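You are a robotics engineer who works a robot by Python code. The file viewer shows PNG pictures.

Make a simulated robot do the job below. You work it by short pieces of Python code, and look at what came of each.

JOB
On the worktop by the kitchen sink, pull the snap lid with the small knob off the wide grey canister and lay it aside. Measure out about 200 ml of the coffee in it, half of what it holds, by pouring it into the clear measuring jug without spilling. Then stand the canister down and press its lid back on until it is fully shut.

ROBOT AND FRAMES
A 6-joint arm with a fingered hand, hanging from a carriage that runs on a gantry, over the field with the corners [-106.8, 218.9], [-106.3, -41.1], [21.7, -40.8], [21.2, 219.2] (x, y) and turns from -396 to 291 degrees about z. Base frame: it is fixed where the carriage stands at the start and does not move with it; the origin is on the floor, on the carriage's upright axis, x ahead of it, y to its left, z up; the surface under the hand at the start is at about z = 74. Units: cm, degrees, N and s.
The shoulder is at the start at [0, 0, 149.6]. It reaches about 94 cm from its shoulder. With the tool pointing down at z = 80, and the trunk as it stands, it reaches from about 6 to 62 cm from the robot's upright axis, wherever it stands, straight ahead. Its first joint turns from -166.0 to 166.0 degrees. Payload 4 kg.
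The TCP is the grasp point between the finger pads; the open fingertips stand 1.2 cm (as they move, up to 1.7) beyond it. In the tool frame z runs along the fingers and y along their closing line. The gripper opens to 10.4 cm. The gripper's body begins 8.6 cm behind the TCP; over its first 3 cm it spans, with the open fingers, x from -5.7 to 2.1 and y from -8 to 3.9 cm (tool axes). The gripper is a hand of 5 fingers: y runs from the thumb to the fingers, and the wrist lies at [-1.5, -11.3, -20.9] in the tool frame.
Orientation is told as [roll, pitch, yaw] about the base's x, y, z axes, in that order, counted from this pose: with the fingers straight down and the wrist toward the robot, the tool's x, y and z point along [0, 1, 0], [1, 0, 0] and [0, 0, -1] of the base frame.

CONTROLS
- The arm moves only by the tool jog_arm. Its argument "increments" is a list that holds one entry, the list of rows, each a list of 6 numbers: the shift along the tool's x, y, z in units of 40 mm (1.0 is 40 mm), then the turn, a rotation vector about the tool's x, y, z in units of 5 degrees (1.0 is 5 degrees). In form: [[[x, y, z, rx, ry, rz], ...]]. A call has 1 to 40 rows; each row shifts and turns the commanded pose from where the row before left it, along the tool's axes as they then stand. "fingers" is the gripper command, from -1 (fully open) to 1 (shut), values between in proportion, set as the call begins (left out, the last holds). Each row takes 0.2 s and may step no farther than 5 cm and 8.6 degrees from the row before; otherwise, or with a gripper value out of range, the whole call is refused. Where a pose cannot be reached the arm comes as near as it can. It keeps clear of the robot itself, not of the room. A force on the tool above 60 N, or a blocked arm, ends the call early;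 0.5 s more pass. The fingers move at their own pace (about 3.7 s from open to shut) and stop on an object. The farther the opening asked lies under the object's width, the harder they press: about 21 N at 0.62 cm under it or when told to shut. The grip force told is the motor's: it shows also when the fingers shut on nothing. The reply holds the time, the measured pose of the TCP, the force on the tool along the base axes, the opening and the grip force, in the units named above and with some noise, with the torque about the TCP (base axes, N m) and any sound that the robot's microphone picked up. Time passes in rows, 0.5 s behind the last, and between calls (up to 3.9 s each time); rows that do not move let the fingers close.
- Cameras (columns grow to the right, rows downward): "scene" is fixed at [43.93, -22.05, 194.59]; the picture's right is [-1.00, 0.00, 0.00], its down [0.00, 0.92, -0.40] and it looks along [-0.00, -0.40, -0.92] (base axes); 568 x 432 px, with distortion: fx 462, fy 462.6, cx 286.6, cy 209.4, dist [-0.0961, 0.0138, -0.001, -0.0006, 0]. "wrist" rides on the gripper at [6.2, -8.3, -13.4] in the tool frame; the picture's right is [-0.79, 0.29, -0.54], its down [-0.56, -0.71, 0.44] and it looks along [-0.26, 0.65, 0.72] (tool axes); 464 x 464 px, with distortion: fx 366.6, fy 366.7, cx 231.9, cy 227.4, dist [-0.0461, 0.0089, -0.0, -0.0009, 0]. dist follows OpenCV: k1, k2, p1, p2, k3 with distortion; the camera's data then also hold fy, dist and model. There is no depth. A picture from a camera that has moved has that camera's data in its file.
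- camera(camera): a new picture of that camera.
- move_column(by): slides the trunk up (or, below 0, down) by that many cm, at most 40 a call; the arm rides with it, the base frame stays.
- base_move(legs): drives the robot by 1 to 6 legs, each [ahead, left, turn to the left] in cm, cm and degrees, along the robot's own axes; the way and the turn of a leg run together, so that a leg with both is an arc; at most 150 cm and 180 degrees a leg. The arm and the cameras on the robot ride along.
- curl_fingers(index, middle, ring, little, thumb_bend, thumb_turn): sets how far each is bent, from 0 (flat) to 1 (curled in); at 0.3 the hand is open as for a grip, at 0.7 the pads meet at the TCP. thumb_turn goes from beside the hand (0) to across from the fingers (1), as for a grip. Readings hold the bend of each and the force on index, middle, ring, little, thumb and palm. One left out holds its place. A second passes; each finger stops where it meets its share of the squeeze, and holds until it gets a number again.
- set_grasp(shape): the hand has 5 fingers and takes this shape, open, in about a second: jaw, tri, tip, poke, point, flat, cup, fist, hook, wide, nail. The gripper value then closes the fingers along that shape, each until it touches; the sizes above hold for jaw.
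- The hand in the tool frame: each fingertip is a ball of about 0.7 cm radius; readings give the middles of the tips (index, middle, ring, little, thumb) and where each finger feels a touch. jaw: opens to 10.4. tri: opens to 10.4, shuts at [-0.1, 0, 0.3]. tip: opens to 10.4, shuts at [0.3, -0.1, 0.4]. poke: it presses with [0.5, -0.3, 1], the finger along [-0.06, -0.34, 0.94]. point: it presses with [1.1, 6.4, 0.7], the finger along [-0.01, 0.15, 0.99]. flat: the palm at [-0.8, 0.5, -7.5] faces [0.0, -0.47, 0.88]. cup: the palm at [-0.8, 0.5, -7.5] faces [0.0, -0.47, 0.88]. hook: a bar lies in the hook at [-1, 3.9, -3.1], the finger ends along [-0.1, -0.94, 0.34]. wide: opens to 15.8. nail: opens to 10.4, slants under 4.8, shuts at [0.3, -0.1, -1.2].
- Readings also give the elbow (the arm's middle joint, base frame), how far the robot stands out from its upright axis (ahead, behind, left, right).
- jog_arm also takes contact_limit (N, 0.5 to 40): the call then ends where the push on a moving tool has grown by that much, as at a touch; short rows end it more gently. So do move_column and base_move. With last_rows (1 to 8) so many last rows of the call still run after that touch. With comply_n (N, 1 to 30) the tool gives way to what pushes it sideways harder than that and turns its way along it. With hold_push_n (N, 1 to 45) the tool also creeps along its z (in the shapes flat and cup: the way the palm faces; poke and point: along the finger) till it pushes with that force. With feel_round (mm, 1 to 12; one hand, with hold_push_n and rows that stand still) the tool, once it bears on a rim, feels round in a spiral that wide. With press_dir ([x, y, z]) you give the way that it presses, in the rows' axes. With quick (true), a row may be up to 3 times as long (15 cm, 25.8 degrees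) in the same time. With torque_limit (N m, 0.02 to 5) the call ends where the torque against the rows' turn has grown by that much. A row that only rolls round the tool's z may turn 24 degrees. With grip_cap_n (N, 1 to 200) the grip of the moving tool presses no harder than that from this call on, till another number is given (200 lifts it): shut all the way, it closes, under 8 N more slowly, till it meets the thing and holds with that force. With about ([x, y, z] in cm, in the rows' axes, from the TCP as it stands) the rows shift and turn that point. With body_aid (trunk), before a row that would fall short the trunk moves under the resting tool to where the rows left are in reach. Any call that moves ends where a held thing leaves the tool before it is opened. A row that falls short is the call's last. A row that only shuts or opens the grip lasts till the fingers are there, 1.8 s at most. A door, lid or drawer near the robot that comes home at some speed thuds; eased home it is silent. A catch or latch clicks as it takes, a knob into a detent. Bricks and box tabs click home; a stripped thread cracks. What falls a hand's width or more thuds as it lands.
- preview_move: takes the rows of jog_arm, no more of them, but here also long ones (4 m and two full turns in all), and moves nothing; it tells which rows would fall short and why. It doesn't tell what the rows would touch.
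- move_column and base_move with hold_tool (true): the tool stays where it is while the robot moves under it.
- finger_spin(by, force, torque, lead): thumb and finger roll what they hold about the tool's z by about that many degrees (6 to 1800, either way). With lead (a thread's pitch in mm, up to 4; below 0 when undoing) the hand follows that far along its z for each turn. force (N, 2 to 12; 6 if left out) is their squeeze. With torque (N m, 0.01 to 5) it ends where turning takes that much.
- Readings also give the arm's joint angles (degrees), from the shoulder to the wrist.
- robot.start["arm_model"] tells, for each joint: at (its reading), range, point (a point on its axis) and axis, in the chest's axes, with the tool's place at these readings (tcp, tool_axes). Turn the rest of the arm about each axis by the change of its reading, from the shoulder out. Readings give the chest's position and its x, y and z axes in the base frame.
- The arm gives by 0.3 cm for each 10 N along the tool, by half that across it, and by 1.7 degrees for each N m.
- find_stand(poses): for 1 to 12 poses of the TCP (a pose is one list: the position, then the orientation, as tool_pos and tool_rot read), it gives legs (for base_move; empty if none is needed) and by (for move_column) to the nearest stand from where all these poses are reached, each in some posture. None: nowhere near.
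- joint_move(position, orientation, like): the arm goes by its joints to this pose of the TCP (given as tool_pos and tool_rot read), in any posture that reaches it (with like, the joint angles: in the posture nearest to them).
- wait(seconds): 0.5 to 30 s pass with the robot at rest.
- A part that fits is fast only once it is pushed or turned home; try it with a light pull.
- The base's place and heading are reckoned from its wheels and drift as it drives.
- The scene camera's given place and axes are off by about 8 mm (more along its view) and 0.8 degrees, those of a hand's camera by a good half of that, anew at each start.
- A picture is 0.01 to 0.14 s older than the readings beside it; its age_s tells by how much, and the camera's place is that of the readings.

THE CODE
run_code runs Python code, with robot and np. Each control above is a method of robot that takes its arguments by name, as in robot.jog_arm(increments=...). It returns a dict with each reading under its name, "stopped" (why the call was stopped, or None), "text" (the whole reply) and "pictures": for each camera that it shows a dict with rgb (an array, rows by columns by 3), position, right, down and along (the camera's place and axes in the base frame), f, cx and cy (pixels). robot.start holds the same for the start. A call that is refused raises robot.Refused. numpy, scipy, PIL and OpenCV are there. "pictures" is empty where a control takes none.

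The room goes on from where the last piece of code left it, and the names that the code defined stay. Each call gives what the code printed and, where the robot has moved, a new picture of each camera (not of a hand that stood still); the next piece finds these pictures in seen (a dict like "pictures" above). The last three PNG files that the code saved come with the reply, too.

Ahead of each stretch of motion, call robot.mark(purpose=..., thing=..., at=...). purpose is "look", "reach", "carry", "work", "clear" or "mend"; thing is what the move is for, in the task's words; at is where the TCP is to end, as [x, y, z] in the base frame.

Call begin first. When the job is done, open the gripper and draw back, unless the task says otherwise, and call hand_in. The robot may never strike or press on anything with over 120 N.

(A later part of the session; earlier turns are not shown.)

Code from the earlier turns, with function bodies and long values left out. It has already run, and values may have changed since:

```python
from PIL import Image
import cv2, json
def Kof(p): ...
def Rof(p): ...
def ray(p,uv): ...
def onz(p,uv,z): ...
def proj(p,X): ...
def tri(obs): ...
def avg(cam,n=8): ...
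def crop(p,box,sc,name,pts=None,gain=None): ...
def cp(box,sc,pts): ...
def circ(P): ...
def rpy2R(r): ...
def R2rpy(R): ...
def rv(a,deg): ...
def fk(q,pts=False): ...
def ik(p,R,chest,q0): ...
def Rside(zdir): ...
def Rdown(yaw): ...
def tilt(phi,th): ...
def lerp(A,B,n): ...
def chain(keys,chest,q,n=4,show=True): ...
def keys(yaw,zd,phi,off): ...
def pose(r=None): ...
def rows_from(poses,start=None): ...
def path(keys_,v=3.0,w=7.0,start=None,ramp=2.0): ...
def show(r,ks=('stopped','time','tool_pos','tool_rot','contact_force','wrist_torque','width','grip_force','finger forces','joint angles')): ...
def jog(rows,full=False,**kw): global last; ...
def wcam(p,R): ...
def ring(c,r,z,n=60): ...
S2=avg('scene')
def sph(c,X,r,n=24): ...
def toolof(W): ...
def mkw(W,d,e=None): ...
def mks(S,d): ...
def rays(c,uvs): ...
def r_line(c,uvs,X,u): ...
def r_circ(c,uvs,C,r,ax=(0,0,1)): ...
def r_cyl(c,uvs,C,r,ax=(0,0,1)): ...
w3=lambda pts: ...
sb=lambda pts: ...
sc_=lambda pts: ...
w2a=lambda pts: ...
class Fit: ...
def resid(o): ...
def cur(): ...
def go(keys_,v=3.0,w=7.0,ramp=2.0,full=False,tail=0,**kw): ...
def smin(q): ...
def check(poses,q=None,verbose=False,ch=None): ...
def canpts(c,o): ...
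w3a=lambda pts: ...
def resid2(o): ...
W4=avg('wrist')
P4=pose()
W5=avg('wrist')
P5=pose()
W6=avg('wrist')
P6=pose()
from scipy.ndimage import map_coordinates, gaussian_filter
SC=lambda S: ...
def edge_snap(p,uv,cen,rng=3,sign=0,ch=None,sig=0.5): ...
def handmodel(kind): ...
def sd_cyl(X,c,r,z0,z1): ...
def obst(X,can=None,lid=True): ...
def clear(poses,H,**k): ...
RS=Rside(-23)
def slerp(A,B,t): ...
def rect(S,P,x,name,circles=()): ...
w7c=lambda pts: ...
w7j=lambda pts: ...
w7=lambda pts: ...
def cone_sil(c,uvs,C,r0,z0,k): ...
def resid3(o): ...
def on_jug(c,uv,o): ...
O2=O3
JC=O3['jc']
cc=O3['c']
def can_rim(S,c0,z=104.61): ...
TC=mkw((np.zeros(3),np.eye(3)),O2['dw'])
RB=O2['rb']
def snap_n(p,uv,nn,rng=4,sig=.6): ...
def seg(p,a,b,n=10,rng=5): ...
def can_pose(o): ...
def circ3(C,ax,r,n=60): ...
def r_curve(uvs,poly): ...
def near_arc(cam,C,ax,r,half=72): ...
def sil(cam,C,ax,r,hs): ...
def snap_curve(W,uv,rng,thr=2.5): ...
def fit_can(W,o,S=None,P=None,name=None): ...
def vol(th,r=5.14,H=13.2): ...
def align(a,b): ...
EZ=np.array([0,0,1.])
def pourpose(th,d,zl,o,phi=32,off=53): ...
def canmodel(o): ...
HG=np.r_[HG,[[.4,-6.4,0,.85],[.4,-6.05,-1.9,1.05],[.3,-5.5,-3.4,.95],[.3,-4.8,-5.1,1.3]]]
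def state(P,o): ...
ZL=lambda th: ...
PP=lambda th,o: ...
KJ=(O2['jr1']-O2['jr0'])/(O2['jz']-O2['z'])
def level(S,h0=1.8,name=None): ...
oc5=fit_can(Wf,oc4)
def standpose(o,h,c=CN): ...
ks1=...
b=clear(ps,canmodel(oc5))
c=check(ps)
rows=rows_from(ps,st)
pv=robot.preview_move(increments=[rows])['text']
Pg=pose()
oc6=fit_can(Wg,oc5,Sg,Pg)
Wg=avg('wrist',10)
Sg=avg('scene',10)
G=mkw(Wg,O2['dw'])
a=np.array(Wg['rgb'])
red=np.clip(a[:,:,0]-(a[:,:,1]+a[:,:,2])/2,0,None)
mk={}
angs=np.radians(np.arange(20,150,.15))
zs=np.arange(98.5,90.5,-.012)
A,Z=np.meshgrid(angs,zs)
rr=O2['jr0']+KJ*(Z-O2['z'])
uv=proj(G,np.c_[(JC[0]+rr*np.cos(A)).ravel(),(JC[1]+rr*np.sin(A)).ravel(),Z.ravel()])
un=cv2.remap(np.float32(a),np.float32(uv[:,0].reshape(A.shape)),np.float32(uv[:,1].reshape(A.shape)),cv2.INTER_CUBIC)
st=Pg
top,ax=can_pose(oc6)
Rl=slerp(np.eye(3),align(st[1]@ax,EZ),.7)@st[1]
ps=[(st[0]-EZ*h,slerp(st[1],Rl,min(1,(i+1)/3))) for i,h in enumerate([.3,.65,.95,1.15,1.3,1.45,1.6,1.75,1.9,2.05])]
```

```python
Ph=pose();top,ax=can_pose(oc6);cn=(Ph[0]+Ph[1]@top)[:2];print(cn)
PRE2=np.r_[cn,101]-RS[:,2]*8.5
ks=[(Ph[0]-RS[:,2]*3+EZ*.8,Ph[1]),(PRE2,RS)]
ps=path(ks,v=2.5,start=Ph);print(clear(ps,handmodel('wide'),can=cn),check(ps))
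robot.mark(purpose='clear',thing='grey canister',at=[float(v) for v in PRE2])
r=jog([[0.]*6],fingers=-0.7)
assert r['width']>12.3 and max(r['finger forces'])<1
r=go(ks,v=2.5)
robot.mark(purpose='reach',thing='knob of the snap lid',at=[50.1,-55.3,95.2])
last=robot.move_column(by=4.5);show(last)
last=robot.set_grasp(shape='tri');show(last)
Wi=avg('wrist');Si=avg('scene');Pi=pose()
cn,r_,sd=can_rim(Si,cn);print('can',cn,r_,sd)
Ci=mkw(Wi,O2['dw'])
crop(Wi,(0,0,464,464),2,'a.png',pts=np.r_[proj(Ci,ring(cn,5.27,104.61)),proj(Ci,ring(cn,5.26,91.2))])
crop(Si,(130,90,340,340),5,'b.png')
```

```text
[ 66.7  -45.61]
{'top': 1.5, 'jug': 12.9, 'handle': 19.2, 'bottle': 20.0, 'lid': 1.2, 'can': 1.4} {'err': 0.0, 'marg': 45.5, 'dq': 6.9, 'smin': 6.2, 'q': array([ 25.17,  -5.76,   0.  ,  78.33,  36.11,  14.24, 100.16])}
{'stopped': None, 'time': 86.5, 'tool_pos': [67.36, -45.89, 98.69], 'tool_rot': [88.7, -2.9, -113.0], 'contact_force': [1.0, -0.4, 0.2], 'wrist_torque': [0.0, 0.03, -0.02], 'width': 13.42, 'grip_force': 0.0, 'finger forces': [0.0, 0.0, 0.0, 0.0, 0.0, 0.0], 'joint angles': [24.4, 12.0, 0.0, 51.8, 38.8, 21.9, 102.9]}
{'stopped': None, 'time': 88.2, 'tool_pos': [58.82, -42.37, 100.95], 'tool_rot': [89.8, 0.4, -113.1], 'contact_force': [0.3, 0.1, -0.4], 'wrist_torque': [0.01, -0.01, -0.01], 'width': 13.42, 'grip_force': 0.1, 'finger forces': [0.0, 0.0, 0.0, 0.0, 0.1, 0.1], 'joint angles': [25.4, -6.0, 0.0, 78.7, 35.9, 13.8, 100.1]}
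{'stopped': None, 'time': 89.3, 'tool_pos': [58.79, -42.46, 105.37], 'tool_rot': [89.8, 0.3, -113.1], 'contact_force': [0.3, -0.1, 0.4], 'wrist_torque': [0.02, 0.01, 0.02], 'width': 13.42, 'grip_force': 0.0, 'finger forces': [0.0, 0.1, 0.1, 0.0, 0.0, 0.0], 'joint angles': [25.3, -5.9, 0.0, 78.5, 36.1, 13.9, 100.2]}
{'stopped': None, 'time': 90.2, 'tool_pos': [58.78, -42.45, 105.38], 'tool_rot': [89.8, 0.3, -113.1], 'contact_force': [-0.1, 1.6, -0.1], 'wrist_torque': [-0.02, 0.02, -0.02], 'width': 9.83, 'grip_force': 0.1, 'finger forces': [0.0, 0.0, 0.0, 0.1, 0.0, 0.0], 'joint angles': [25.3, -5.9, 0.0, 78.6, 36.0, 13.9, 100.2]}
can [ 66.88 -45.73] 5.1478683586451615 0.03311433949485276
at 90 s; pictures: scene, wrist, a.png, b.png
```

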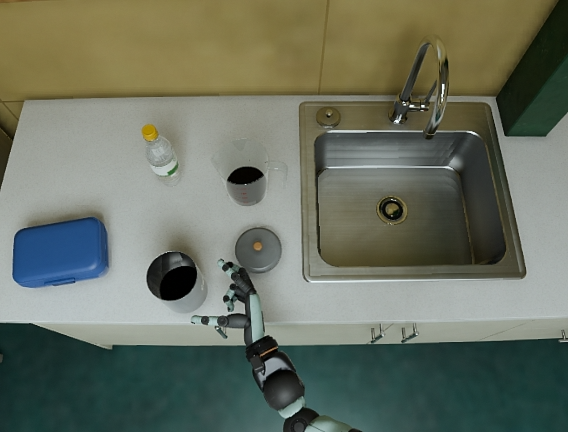

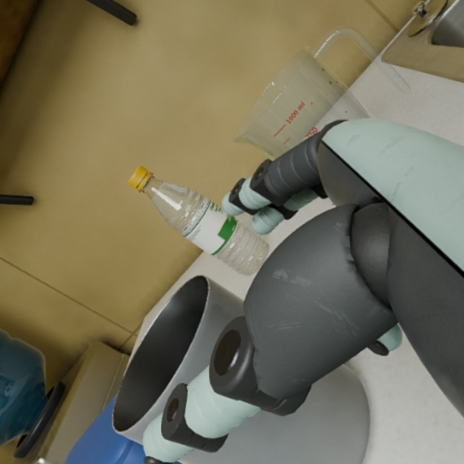

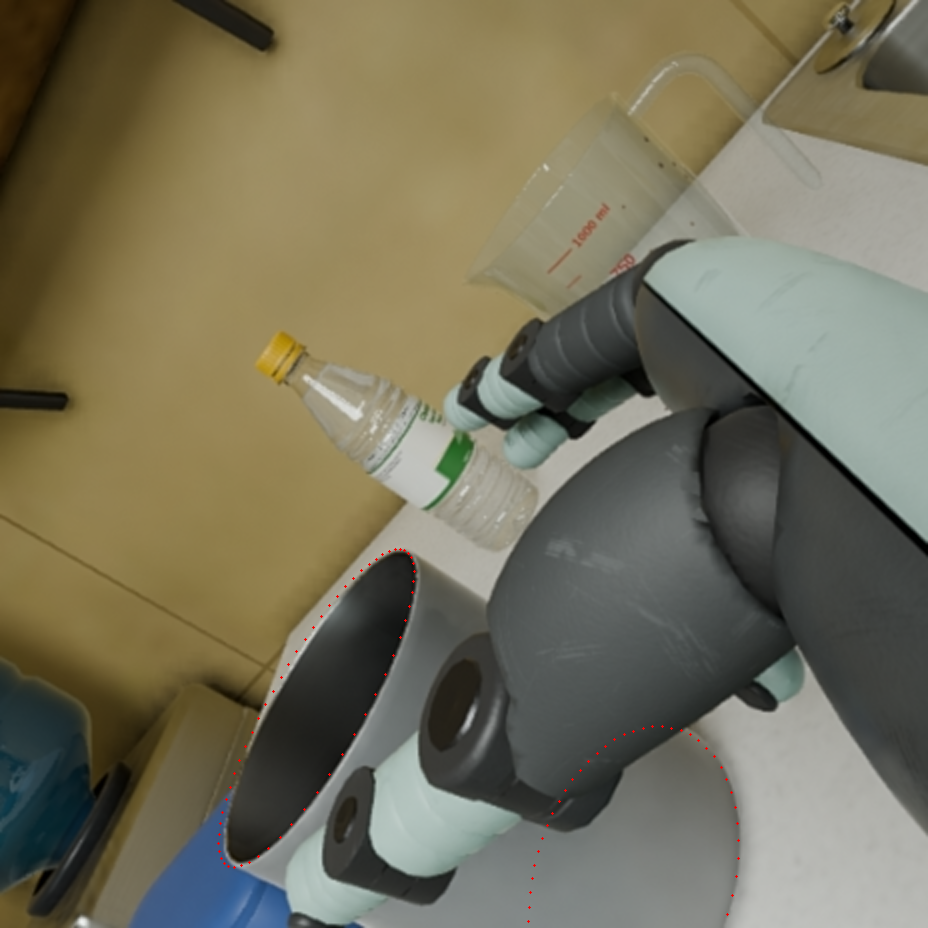

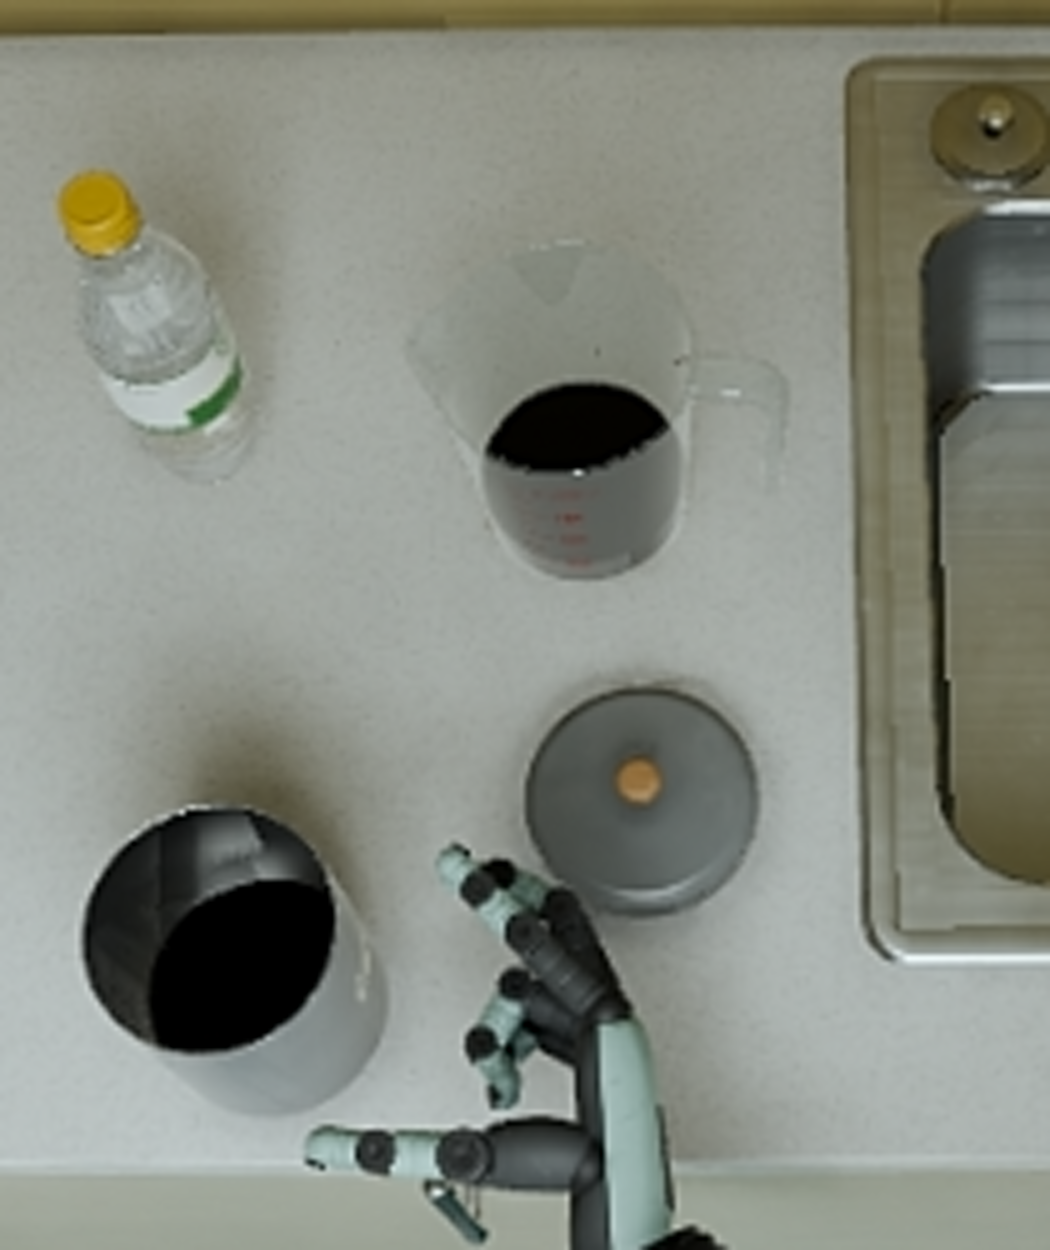

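```python
DS=O2['zk']-O2['zs'];DT=O2['zk']-O2['zt'];RL=O2['rl']
def lid_ax(o):
    ax=np.array([np.tan(np.radians(o['t'][0])),np.tan(np.radians(o['t'][1])),1]);return ax/np.linalg.norm(ax)
def knob_edge(W):
    a=np.array(W['rgb'],float);m=gaussian_filter((a[:,:,0]-a[:,:,2])/(a[:,:,0]+a[:,:,2]+20),.4);return m*255
def fit_lid(W,o=None,name=None,show=False,held=True):
    o=o or dict(k=np.array([-.1,0,.05]),t=np.zeros(2))
    for rng in(7,3,2):
        ax=lid_ax(o);k=o['k'];cen=proj(TC,k+ax*DT)[0]
        u=proj(TC,circ3(k+ax*DT,ax,RL-.05,90));m=((u[:,1]<270)&(u[:,0]<208)&(u[:,0]>105))|((u[:,1]>402)&(u[:,0]>185))
        e,s_=edge_snap(W,u[m],cen,rng=rng,sign=1);sh=e[s_>3]
        u=proj(TC,circ3(k+ax*DS,ax,RL,90));m=(u[:,0]<135)&(u[:,1]>305)
        e,s_=edge_snap(W,u[m],cen,rng=min(rng,3));sk=e[s_>2]
        kc=proj(TC,k)[0];a=np.radians(np.arange(190,350,8));u=kc+21*np.c_[np.cos(a),np.sin(a)]
        ke,s_=edge_snap(W,u,kc,rng=5,sign=-1,ch=knob_edge(W))
        def f(o):
            ax=lid_ax(o);k=o['k'];E=dict(sh=r_circ(TC,sh,k+ax*DT,RL-.05,ax),kn=(np.linalg.norm(ke-proj(TC,k)[0],axis=1)-21.8))
            if rng<7:E['sk']=r_circ(TC,sk,k+ax*DS,RL,ax)
            return E
        o=Fit(k=o['k'],t=o['t']).run(f,show=show and rng==2)
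    if name: crop(W,(0,164,300,464),4,name,pts=np.r_[sh,sk,ke])
    print('lid',o['k'],o['t'],'skirt centre',o['k']+lid_ax(o)*DS)
    return o
l4=fit_lid(W4);l5=fit_lid(W5,name='a.png',show=True);l6=fit_lid(W6,name='b.png',show=True)
for P in(P4,P5,P6): print(np.degrees(P[1].T@-EZ)[:2])
m=knob_edge(Si)[238:254,250:266];m=np.clip(m-20,0,40);yy,xx=np.mgrid[238:254,250:266];ku=((m*xx).sum()/m.sum(),(m*yy).sum()/m.sum());print(onz(SC(Si),ku,95.15),P6[0]+P6[1]@l6['k'])
```

```text
lid [-0.11 -0.04  0.04] [-2.07  1.62] skirt centre [-0.25  0.07  3.8 ]
k [-0.14 -0.11  0.04] +- [0.02 0.02 0.03]
t [-1.51  5.86] +- [0.39 0.36]
{'sh': 0.24, 'kn': 0.46, 'sk': 0.17}
lid [-0.14 -0.11  0.04] [-1.51  5.86] skirt centre [-0.23  0.28  3.78]
k [-0.13 -0.04  0.05] +- [0.02 0.02 0.03]
t [-2.1   1.04] +- [0.42 0.38]
{'sh': 0.44, 'kn': 0.63, 'sk': 0.3}
lid [-0.13 -0.04  0.05] [-2.1   1.04] skirt centre [-0.27  0.03  3.82]
[-0.1  0.2]
[-0.1  0.2]
[ 0.1 -0.4]
[ 50.13 -55.36  95.15] [ 50.02 -55.35  95.17]
at 90 s; pictures: a.png, b.png
```

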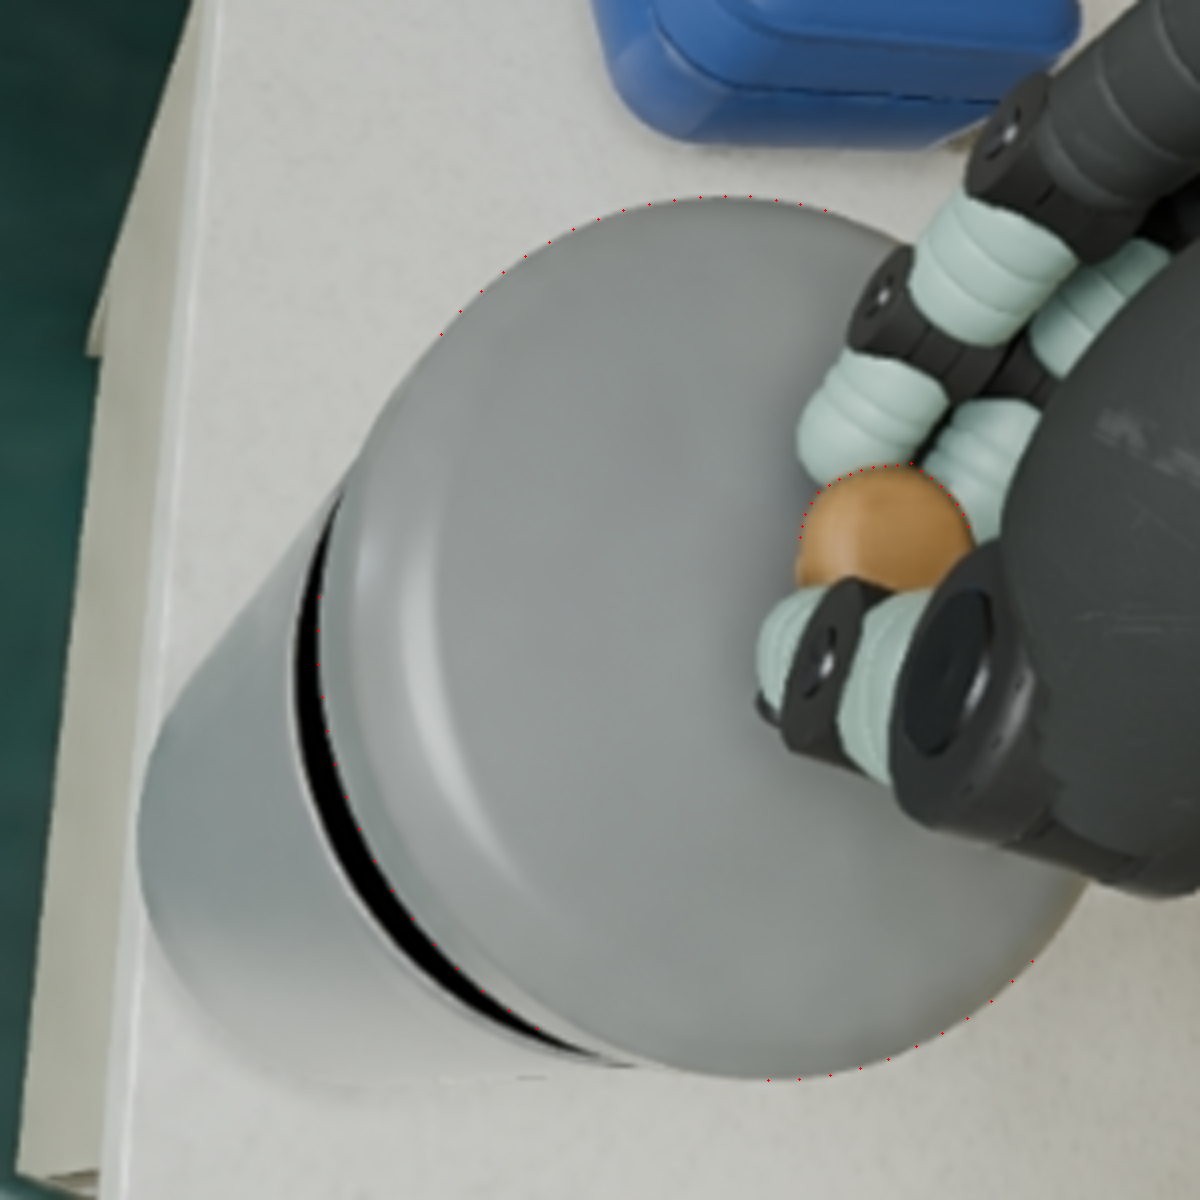

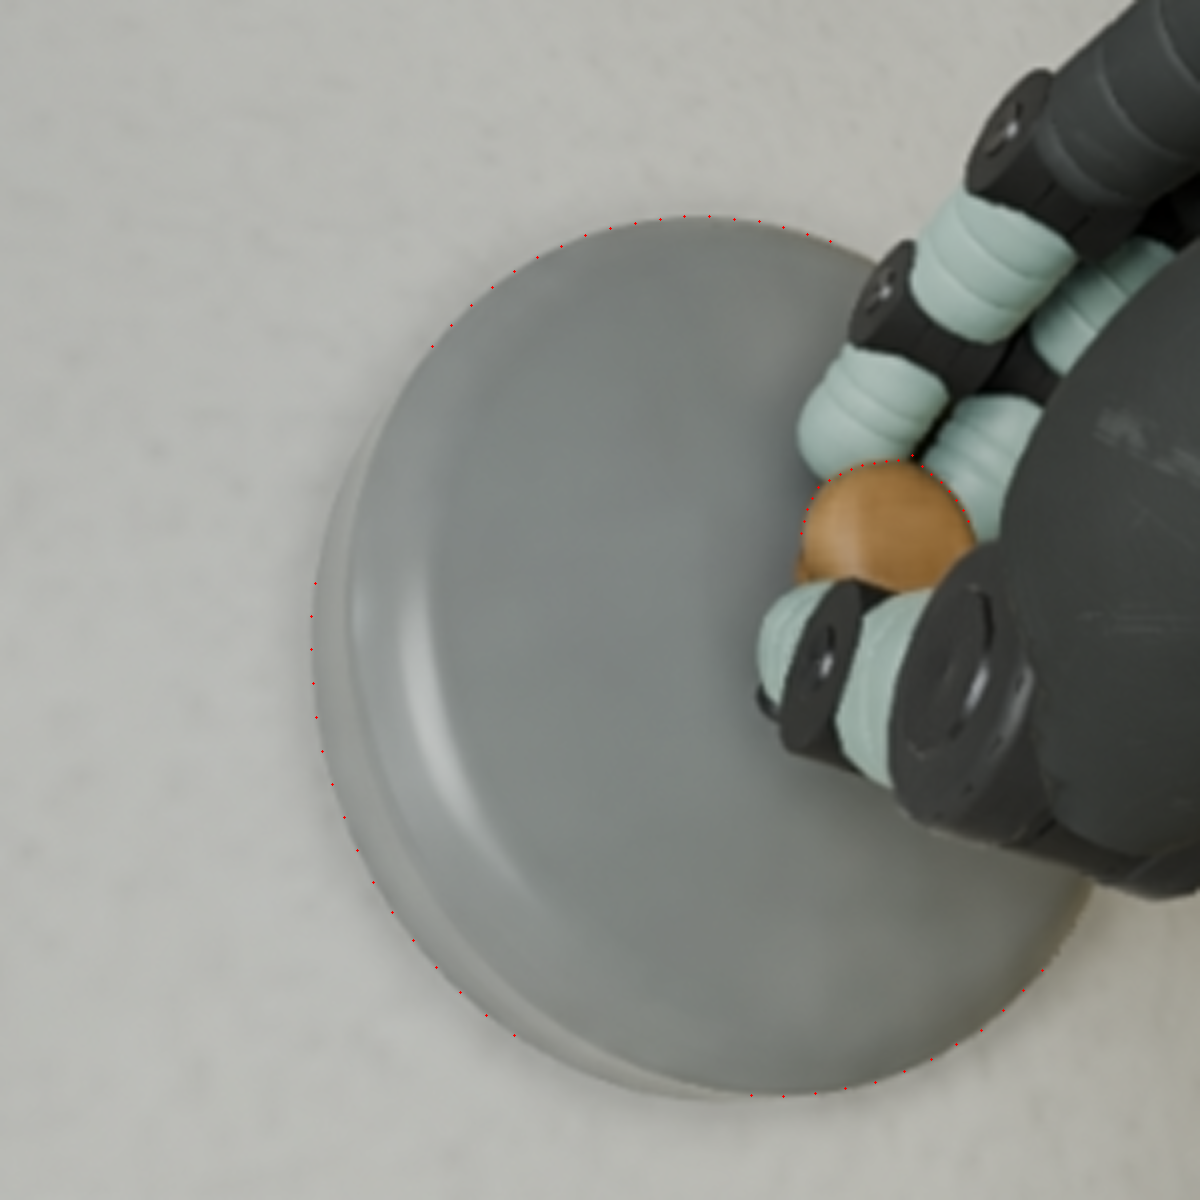

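```python
RK2=Rdown(-29);KN=np.array([50.08,-55.35,95.17]);tg=KN-RK2@np.array([-.13,-.04,0])
st=cur()
ks=[([53.2,-49.5,103.5],slerp(st[1],RK2,.6)),(tg+[0,0,3],RK2)]
ps=path(ks,start=st,w=7.5);print(len(ps),check(ps),clear(ps[:-3],handmodel('jaw'),can=cn))
for rp in([0,0,-29],[0,4,-29],[0,4,-24]):
    R_=rpy2R(rp);print(rp,check(path([(tg+[1,.5,9],RK2),([56,-52,110],R_),(np.r_[cn,110],R_),(np.r_[cn,107],R_)],start=(tg,RK2)),q=check(ps)['q']))
robot.mark(purpose='reach',thing='knob of the snap lid',at=[float(v) for v in tg])
r=go(ks,w=7.5,fingers=0.2)
Wj=avg('wrist');Pj=pose()
m=np.clip(knob_edge(Wj)[280:345,160:230]-25,0,25);yy,xx=np.mgrid[280:345,160:230];ku=((m*xx).sum()/m.sum(),(m*yy).sum()/m.sum())
kt=onz(TC,ku,(Pj[0][2]+toolof(Wj)[0][2])/2-KN[2]);print(ku,kt,Pj[1].T@(KN-Pj[0]))
crop(Wj,(0,164,300,464),4,'a.png',pts=[ku])
```

```text
18 {'err': 0.0, 'marg': 29.0, 'dq': 13.1, 'smin': 8.0, 'q': array([ 73.41,  21.27,   0.  ,  72.37, -48.07, -55.53,   4.51])} {'top': 7.2, 'jug': 2.9, 'handle': 7.8, 'bottle': 20.1, 'lid': 5.1, 'can': 4.2}
[0, 0, -29] {'err': 0.0, 'marg': 7.5, 'dq': 8.8, 'smin': 4.3, 'q': array([ 48.88,  23.72,   0.  ,  84.7 , -35.71, -69.49,  17.85])}
[0, 4, -29] {'err': 0.0, 'marg': 2.9, 'dq': 10.4, 'smin': 4.0, 'q': array([ 48.72,  26.63,   0.  ,  81.49, -39.07, -73.06,  21.1 ])}
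[0, 4, -24] {'err': 0.02, 'marg': 0.0, 'dq': 9.3, 'smin': 5.1, 'q': array([ 50.61,  28.55,   0.  ,  78.77, -48.59, -71.02,  24.2 ])}
{'stopped': None, 'time': 94.2, 'tool_pos': [50.08, -55.27, 98.21], 'tool_rot': [-0.2, 0.2, -29.1], 'contact_force': [-0.3, -0.5, -0.3], 'wrist_torque': [-0.01, 0.0, 0.01], 'width': 4.15, 'grip_force': 0.1, 'finger forces': [0.0, 0.0, 0.0, 0.0, 0.1, 0.0], 'joint angles': [73.3, 21.3, 0.0, 72.6, -47.8, -55.9, 4.4]}
(np.float64(188.92797197880196), np.float64(319.7976549804134)) [-0.09 -0.2   3.04] [-0.06  0.05  3.04]
at 94 s; pictures: scene, wrist, a.png
```

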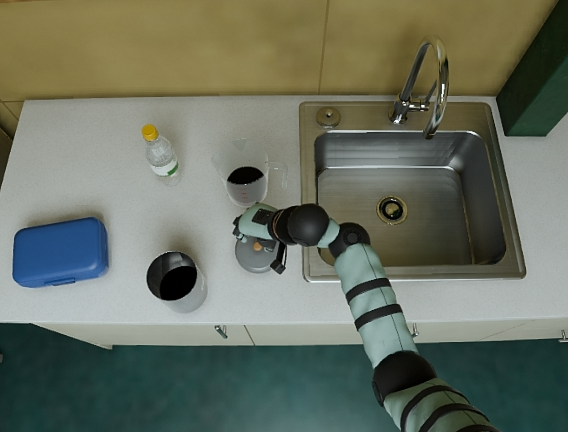

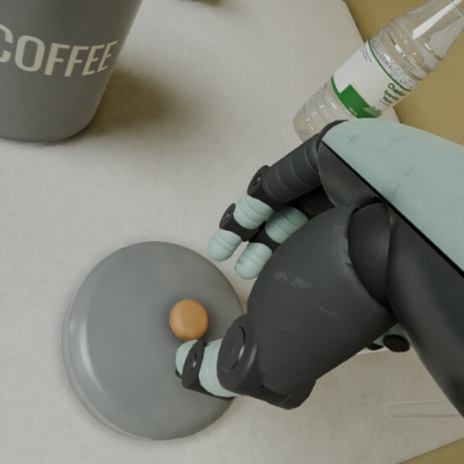

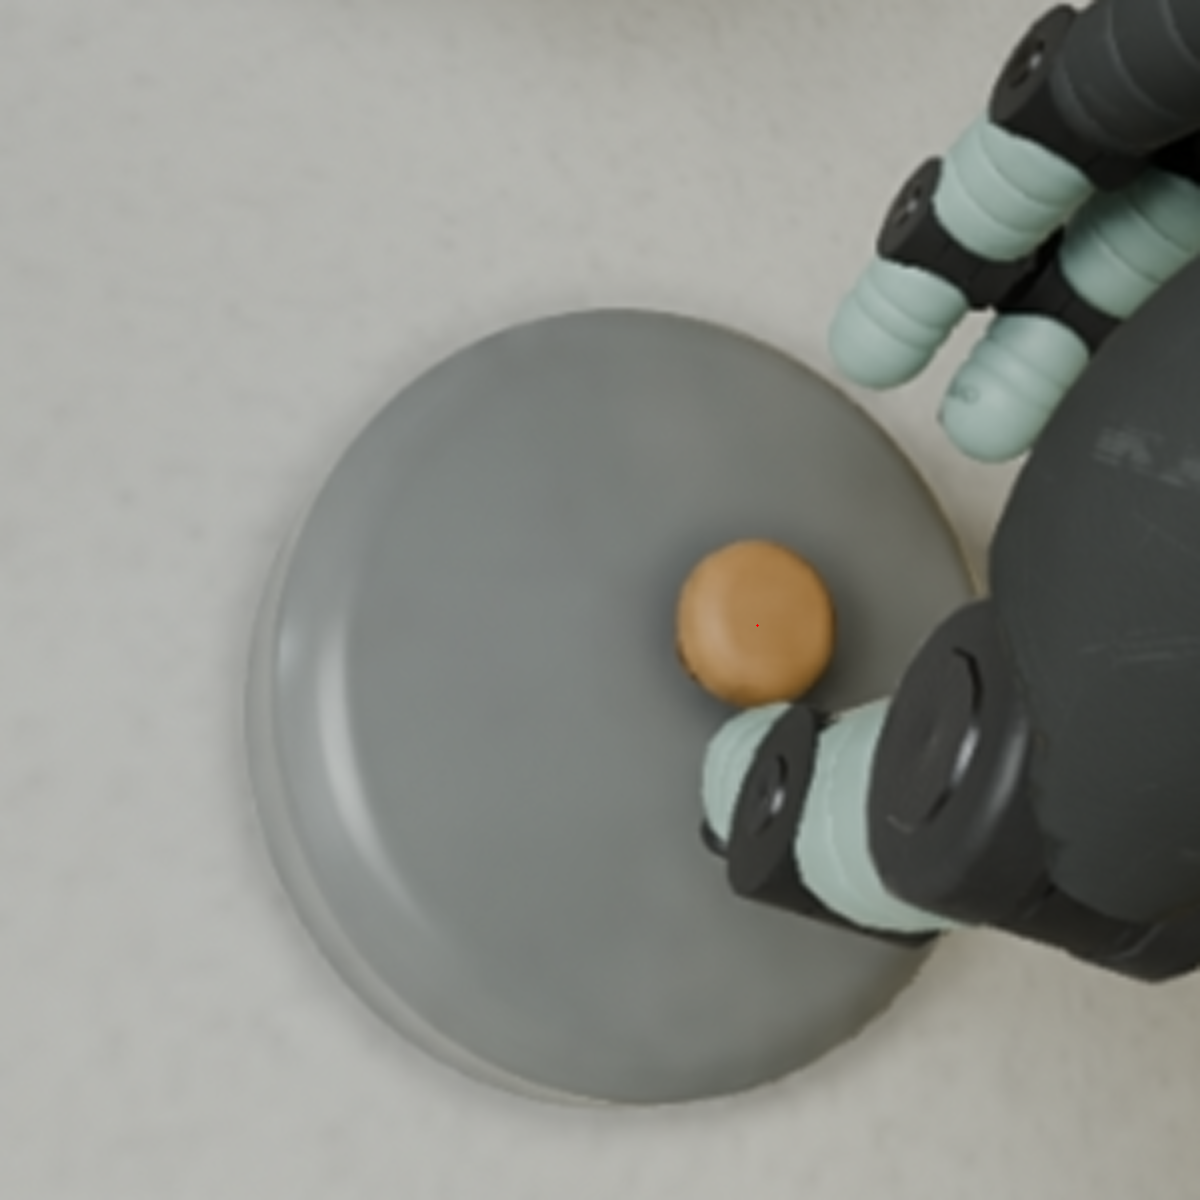

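```python
robot.mark(purpose='reach',thing='knob of the snap lid',at=[50.05,-55.2,95.1])
d=np.array([0.04,-0.1,3.12])
r=jog([list(np.r_[d*f/4,0,0,0]) for f in(.2,.35,.3,.15)],fingers=0.3)
r=jog([[0.]*6]*4,fingers=1,grip_cap_n=13,full=True)
Wk=avg('wrist',4);Pk=pose();lk=fit_lid(Wk)
assert 1.0<r['width']<2.2 and min(np.array(r['finger forces'])[[0,1,4]])>2
robot.mark(purpose='carry',thing='snap lid',at=[66.9,-45.6,107.1])
HT=np.r_[cn+(P4[0][:2]-[67.46,-43.51]),110.0]
ks=[(Pk[0]+[.3,.3,7],RK2),([55,-52.6,109.6],RK2),(HT,RK2)]
LM=np.c_[circ3(np.array([-.13,0,3.9]),EZ,5.5),np.zeros(60)]
print(clear(path(ks,start=Pk,v=2.8),LM,can=cn,lid=False))
r=go(ks,v=2.8,ramp=3,tail=2,full=True)
Wl=avg('wrist');Sl=avg('scene');Pl=pose();ll=fit_lid(Wl,name='a.png')
crop(Wl,(0,164,300,464),4,'b.png',pts=np.r_[proj(mkw(Wl,O2['dw']),ring(cn,5.27,104.61)),proj(mkw(Wl,O2['dw']),ring(cn,5.26,91.2))])
crop(Sl,(120,220,230,330),10,'c.png')
```

```text
{'stopped': None, 'time': 95.3, 'tool_pos': [50.15, -55.11, 95.26], 'tool_rot': [-0.3, 0.1, -29.1], 'contact_force': [-0.9, -0.3, -0.2], 'wrist_torque': [-0.03, -0.03, -0.03], 'width': 3.74, 'grip_force': 0.1, 'finger forces': [0.0, 0.0, 0.0, 0.0, 0.0, 0.0], 'joint angles': [72.6, 20.6, 0.0, 67.8, -41.7, -51.9, -2.2]}
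time: 97.8
tool_pos: [50.11, -55.13, 95.27]
tool_rot: [-0.3, 0.1, -29.2]
contact_force: [0.5, 0.0, 1.6]
mean force: [0.0, 0.17, 0.19]
wrist_torque: [0.0, -0.02, 0.01]
width: 1.44
grip_force: 10.8
shape: tri
bend: [0.67, 0.66, 1.0, 1.0, 0.62, 1.0]
finger forces: [4.3, 5.0, 0.0, 0.0, 8.6, 0.0]
fingertips: [[0.6, 1.23, 0.35], [-1.0, 1.16, 0.43], [-2.74, -0.55, -6.47], [-4.26, -0.8, -7.02], [0.03, -1.65, 0.23]]
touch: [[0.42, 0.72, 0.53], [-0.69, 0.74, 0.47], -, -, [-0.08, -1.25, 0.37]]
joint angles: [72.7, 20.6, 0.0, 67.9, -41.8, -52.0, -2.1]
elbow: [25.25, -23.3, 120.48]
joints allow a turn about the tool's z of: [110.0, -40.0]
trunk travel left (down, up): [-57.6, 2.2]
robot x, y, heading: [20.39, -7.4, -0.2]
stands out: [34.0, 9.4, 9.4, 54.2]
chest position: [20.49, -7.56, 154.62]
chest axes: [[1.0, 0.0, 0.0], [0.0, 1.0, 0.0], [0.0, 0.0, 1.0]]
lid [-0.11 -0.24  0.16] [-1.86  1.01] skirt centre [-0.23 -0.18  3.93]
{'top': 0.8, 'jug': 5.2, 'handle': 9.0, 'bottle': 19.6, 'can': 1.3}
time: 101.3
tool_pos: [66.83, -45.69, 109.7]
tool_rot: [0.3, 0.0, -28.7]
contact_force: [-0.4, 0.0, -1.2]
mean force: [-0.08, -0.31, -0.51]
wrist_torque: [0.01, 0.01, -0.02]
width: 1.37
grip_force: 13.3
shape: tri
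bend: [0.67, 0.66, 1.0, 1.0, 0.62, 1.0]
finger forces: [5.1, 6.1, 0.1, 0.0, 10.6, 0.0]
fingertips: [[0.58, 1.04, 0.31], [-1.0, 1.16, 0.43], [-2.68, -0.44, -6.65], [-4.31, -0.7, -7.12], [0.05, -1.69, 0.18]]
touch: [[0.49, 0.81, 0.48], [-0.68, 0.83, 0.51], -, -, [-0.14, -1.2, 0.48]]
joint angles: [50.7, 26.4, 0.0, 86.5, -48.2, -72.1, 29.2]
elbow: [33.29, -22.9, 122.5]
joints allow a turn about the tool's z of: [0.0, -40.0]
trunk travel left (down, up): [-57.6, 2.2]
robot x, y, heading: [20.39, -7.4, -0.2]
stands out: [50.8, 10.0, 10.0, 44.9]
chest position: [20.49, -7.56, 154.62]
chest axes: [[1.0, 0.0, 0.0], [0.0, 1.0, 0.0], [0.0, 0.0, 1.0]]
lid [-0.13 -0.24  0.2 ] [-1.12  0.59] skirt centre [-0.2  -0.2   3.96]
at 101 s; pictures: scene, wrist, a.png, b.png, c.png
```

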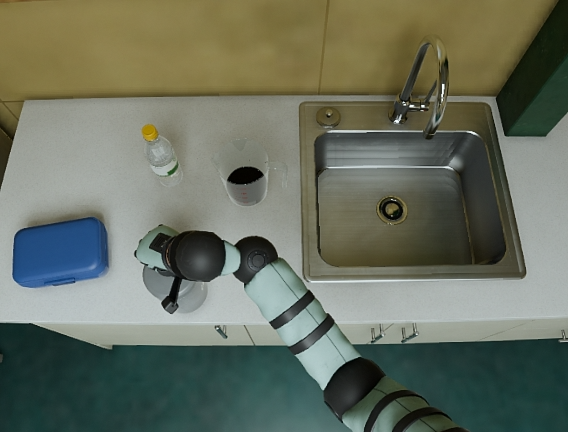

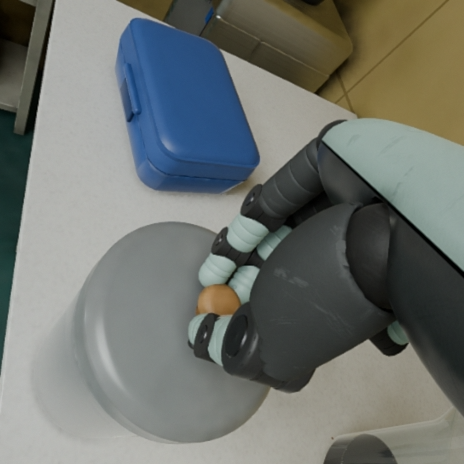

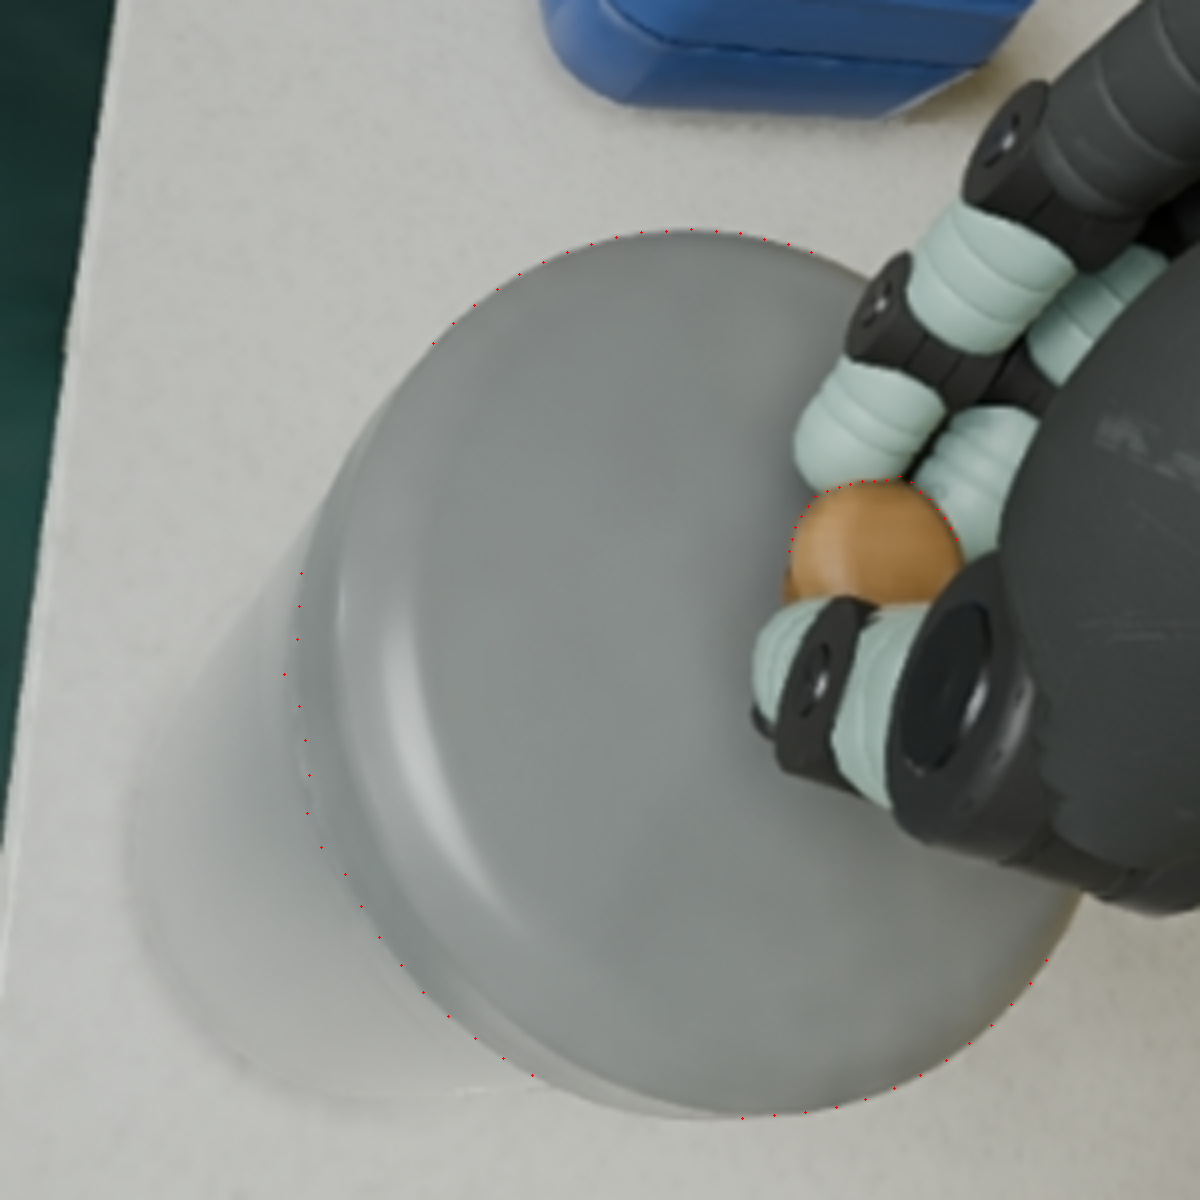

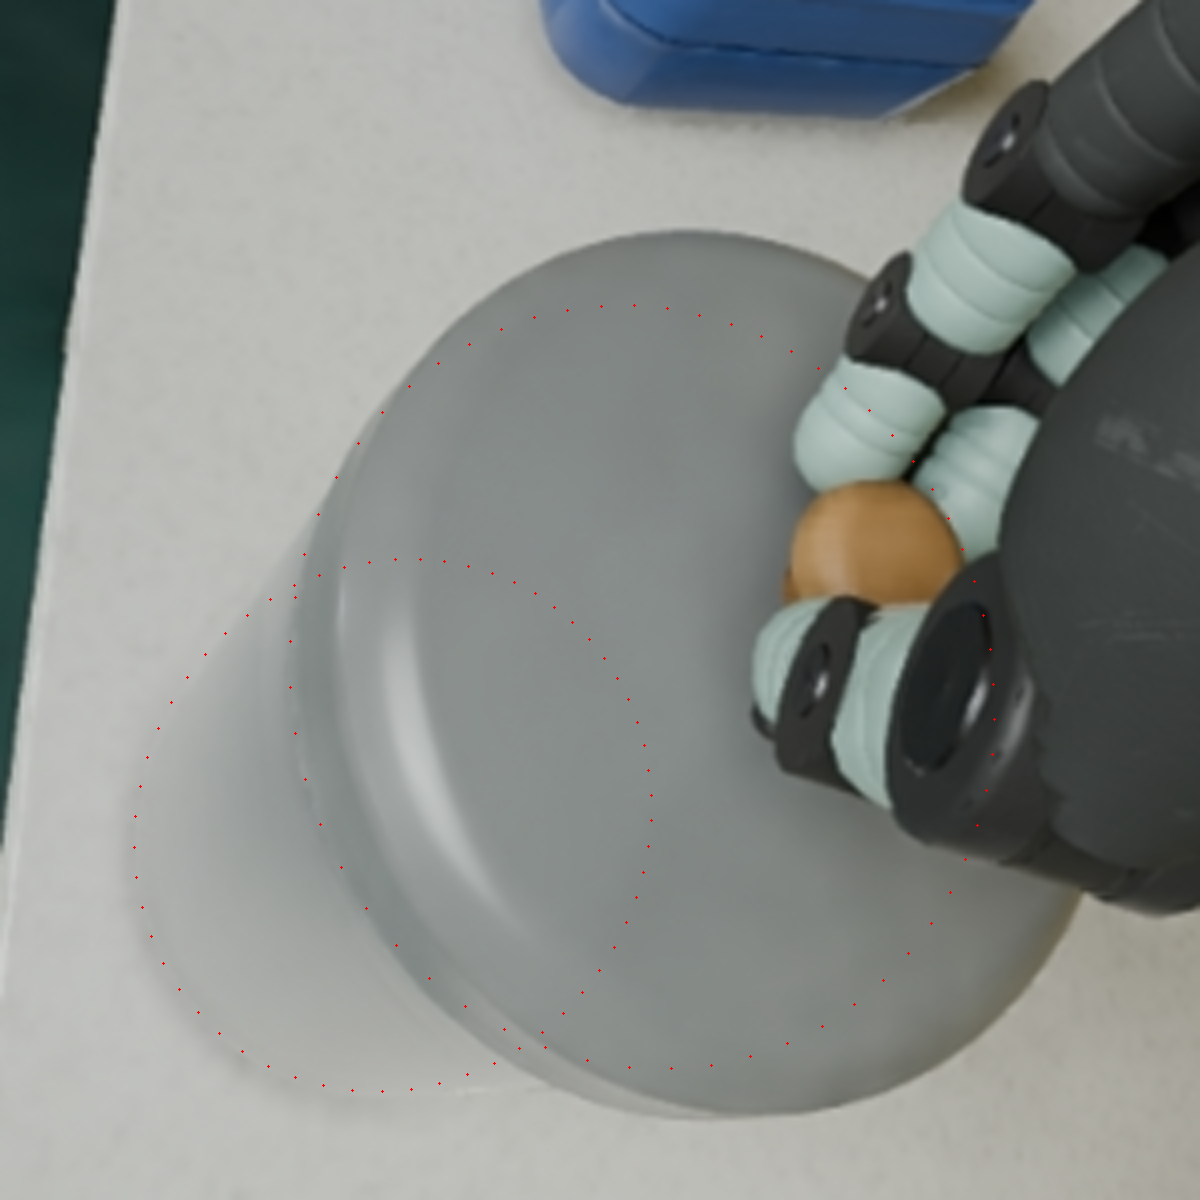

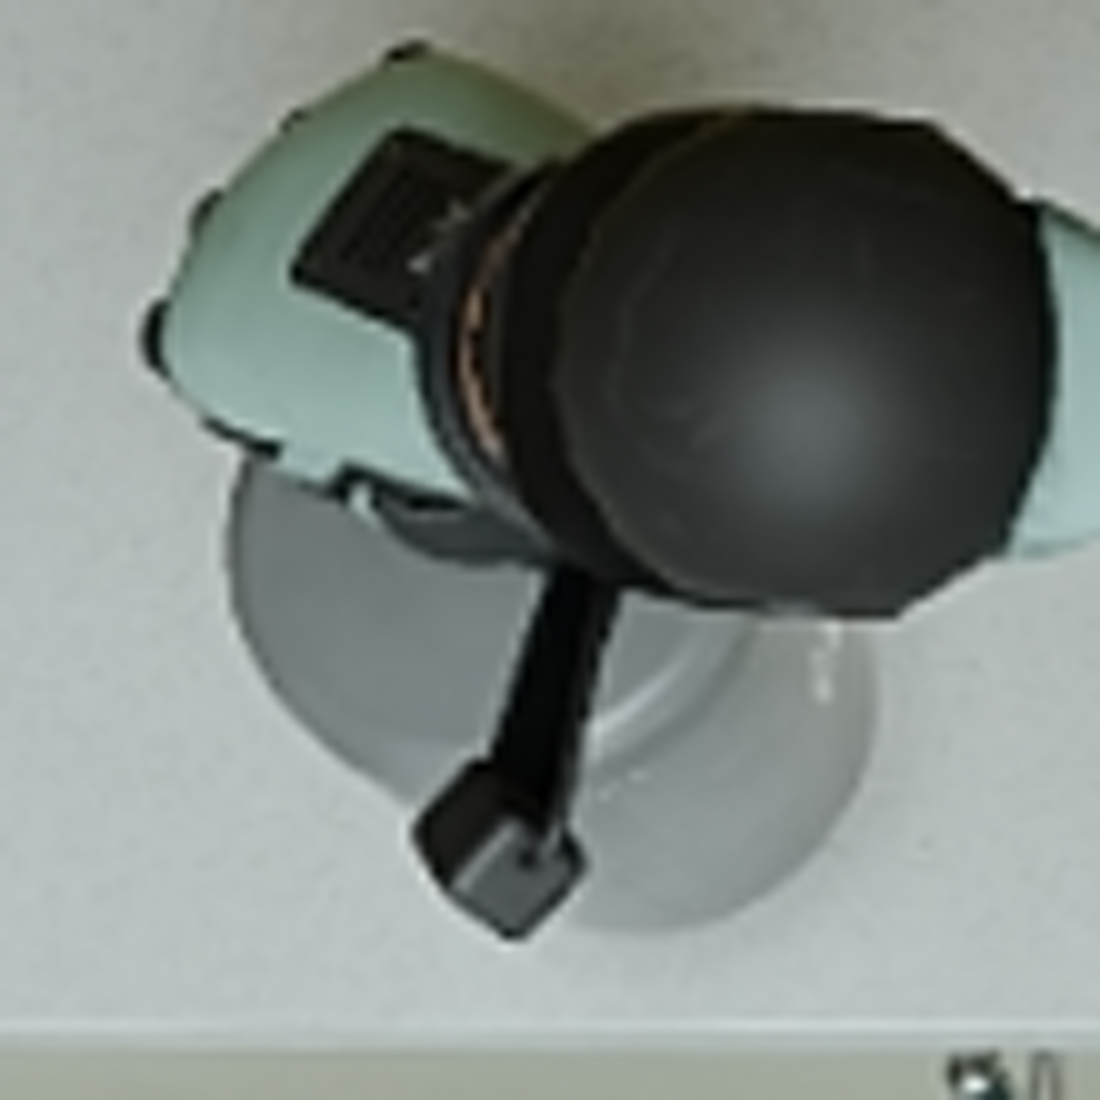

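```python
print(toolof(Wl)[0],Pl[0],fk(np.array(last['joint angles']))[0]+last['chest position'],'| P4',toolof(W4)[0],P4[0],fk(np.array([46.4,22.2,0,88.4,-35,-72,19.8]))[0]+[20.53,-7.53,154.05])
def can_in_tool(W,P,c0):
    ax=P[1].T@EZ;top=P[1].T@(np.r_[c0,104.61]-P[0]);o=dict(c=top[:2].copy())
    for rng in(4,2):
        t=np.r_[o['c'],top[2]];sd=[]
        for X in sil(TC,t,ax,RB,np.linspace(4.5,11,14)):
            e,k=snap_curve(W,proj(TC,X),rng,thr=1.0);sd.append(e[k])
        sd=np.concatenate(sd)
        o=Fit(c=o['c']).run(lambda o:dict(s=r_cyl(TC,sd,np.r_[o['c'],top[2]],RB,ax),p=(o['c']-top[:2])/.15),show=False)
    return o['c'],top,sd
for W,P,c0 in((W4,P4,cc),(W5,P5,cc),(Wl,Pl,cn)):
    c_,t_,sd=can_in_tool(W,P,c0);print(c_,t_)
crop(Wl,(0,240,200,464),6,'a.png',gain=(120,200),pts=sd)
crop(W4,(0,240,200,464),6,'b.png',gain=(120,200),pts=can_in_tool(W4,P4,cc)[2])
def lid_scene(S,c0,zk):
    c=SC(S);o=dict(c=np.array(c0,float))
    for rng in(2,1):
        def arc(a0,a1,r,z):
            a=np.radians(np.arange(a0,a1,3.));return np.c_[o['c'][0]+r*np.cos(a),o['c'][1]+r*np.sin(a),np.full(len(a),z)]
        cen=proj(c,np.r_[o['c'],zk-DT])[0]
        e1,_=edge_snap(S,proj(c,arc(-8,30,RL-.05,zk-DT)),cen,rng=rng,sign=1);e2,_=edge_snap(S,proj(c,arc(48,64,RL,zk-DS)),cen,rng=rng,sign=1)
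        o=Fit(c=o['c']).run(lambda o:dict(a=r_circ(c,e1,np.r_[o['c'],zk-DT],RL-.05),b=r_circ(c,e2,np.r_[o['c'],zk-DS],RL)),show=False)
    return o['c']
a0=lid_scene(S2,cc,O2['zk']);print('closed lid minus rim',a0-[67.46,-43.51])
for zk in(109.5,109.65,109.8): print(zk,'lid offset now',lid_scene(Sl,cn,zk)-cn-(a0-[67.46,-43.51]))
```

```text
[ 66.81 -45.71 109.9 ] [ 66.83 -45.69 109.7 ] [ 66.81 -45.87 109.88] | P4 [ 67.54 -43.36 107.16] [ 67.45 -43.46 107.14] [ 67.46 -43.38 107.09]
[-0.19  0.12] [-0.08  0.06  2.53]
[-0.16  0.22] [-0.08  0.16  6.13]
[-0.17  0.09] [-0.04  0.06  5.09]
closed lid minus rim [-0.03 -0.04]
109.5 lid offset now [-0.2  -0.04]
109.65 lid offset now [-0.25 -0.01]
109.8 lid offset now [-0.3   0.03]
at 101 s; pictures: a.png, b.png
```

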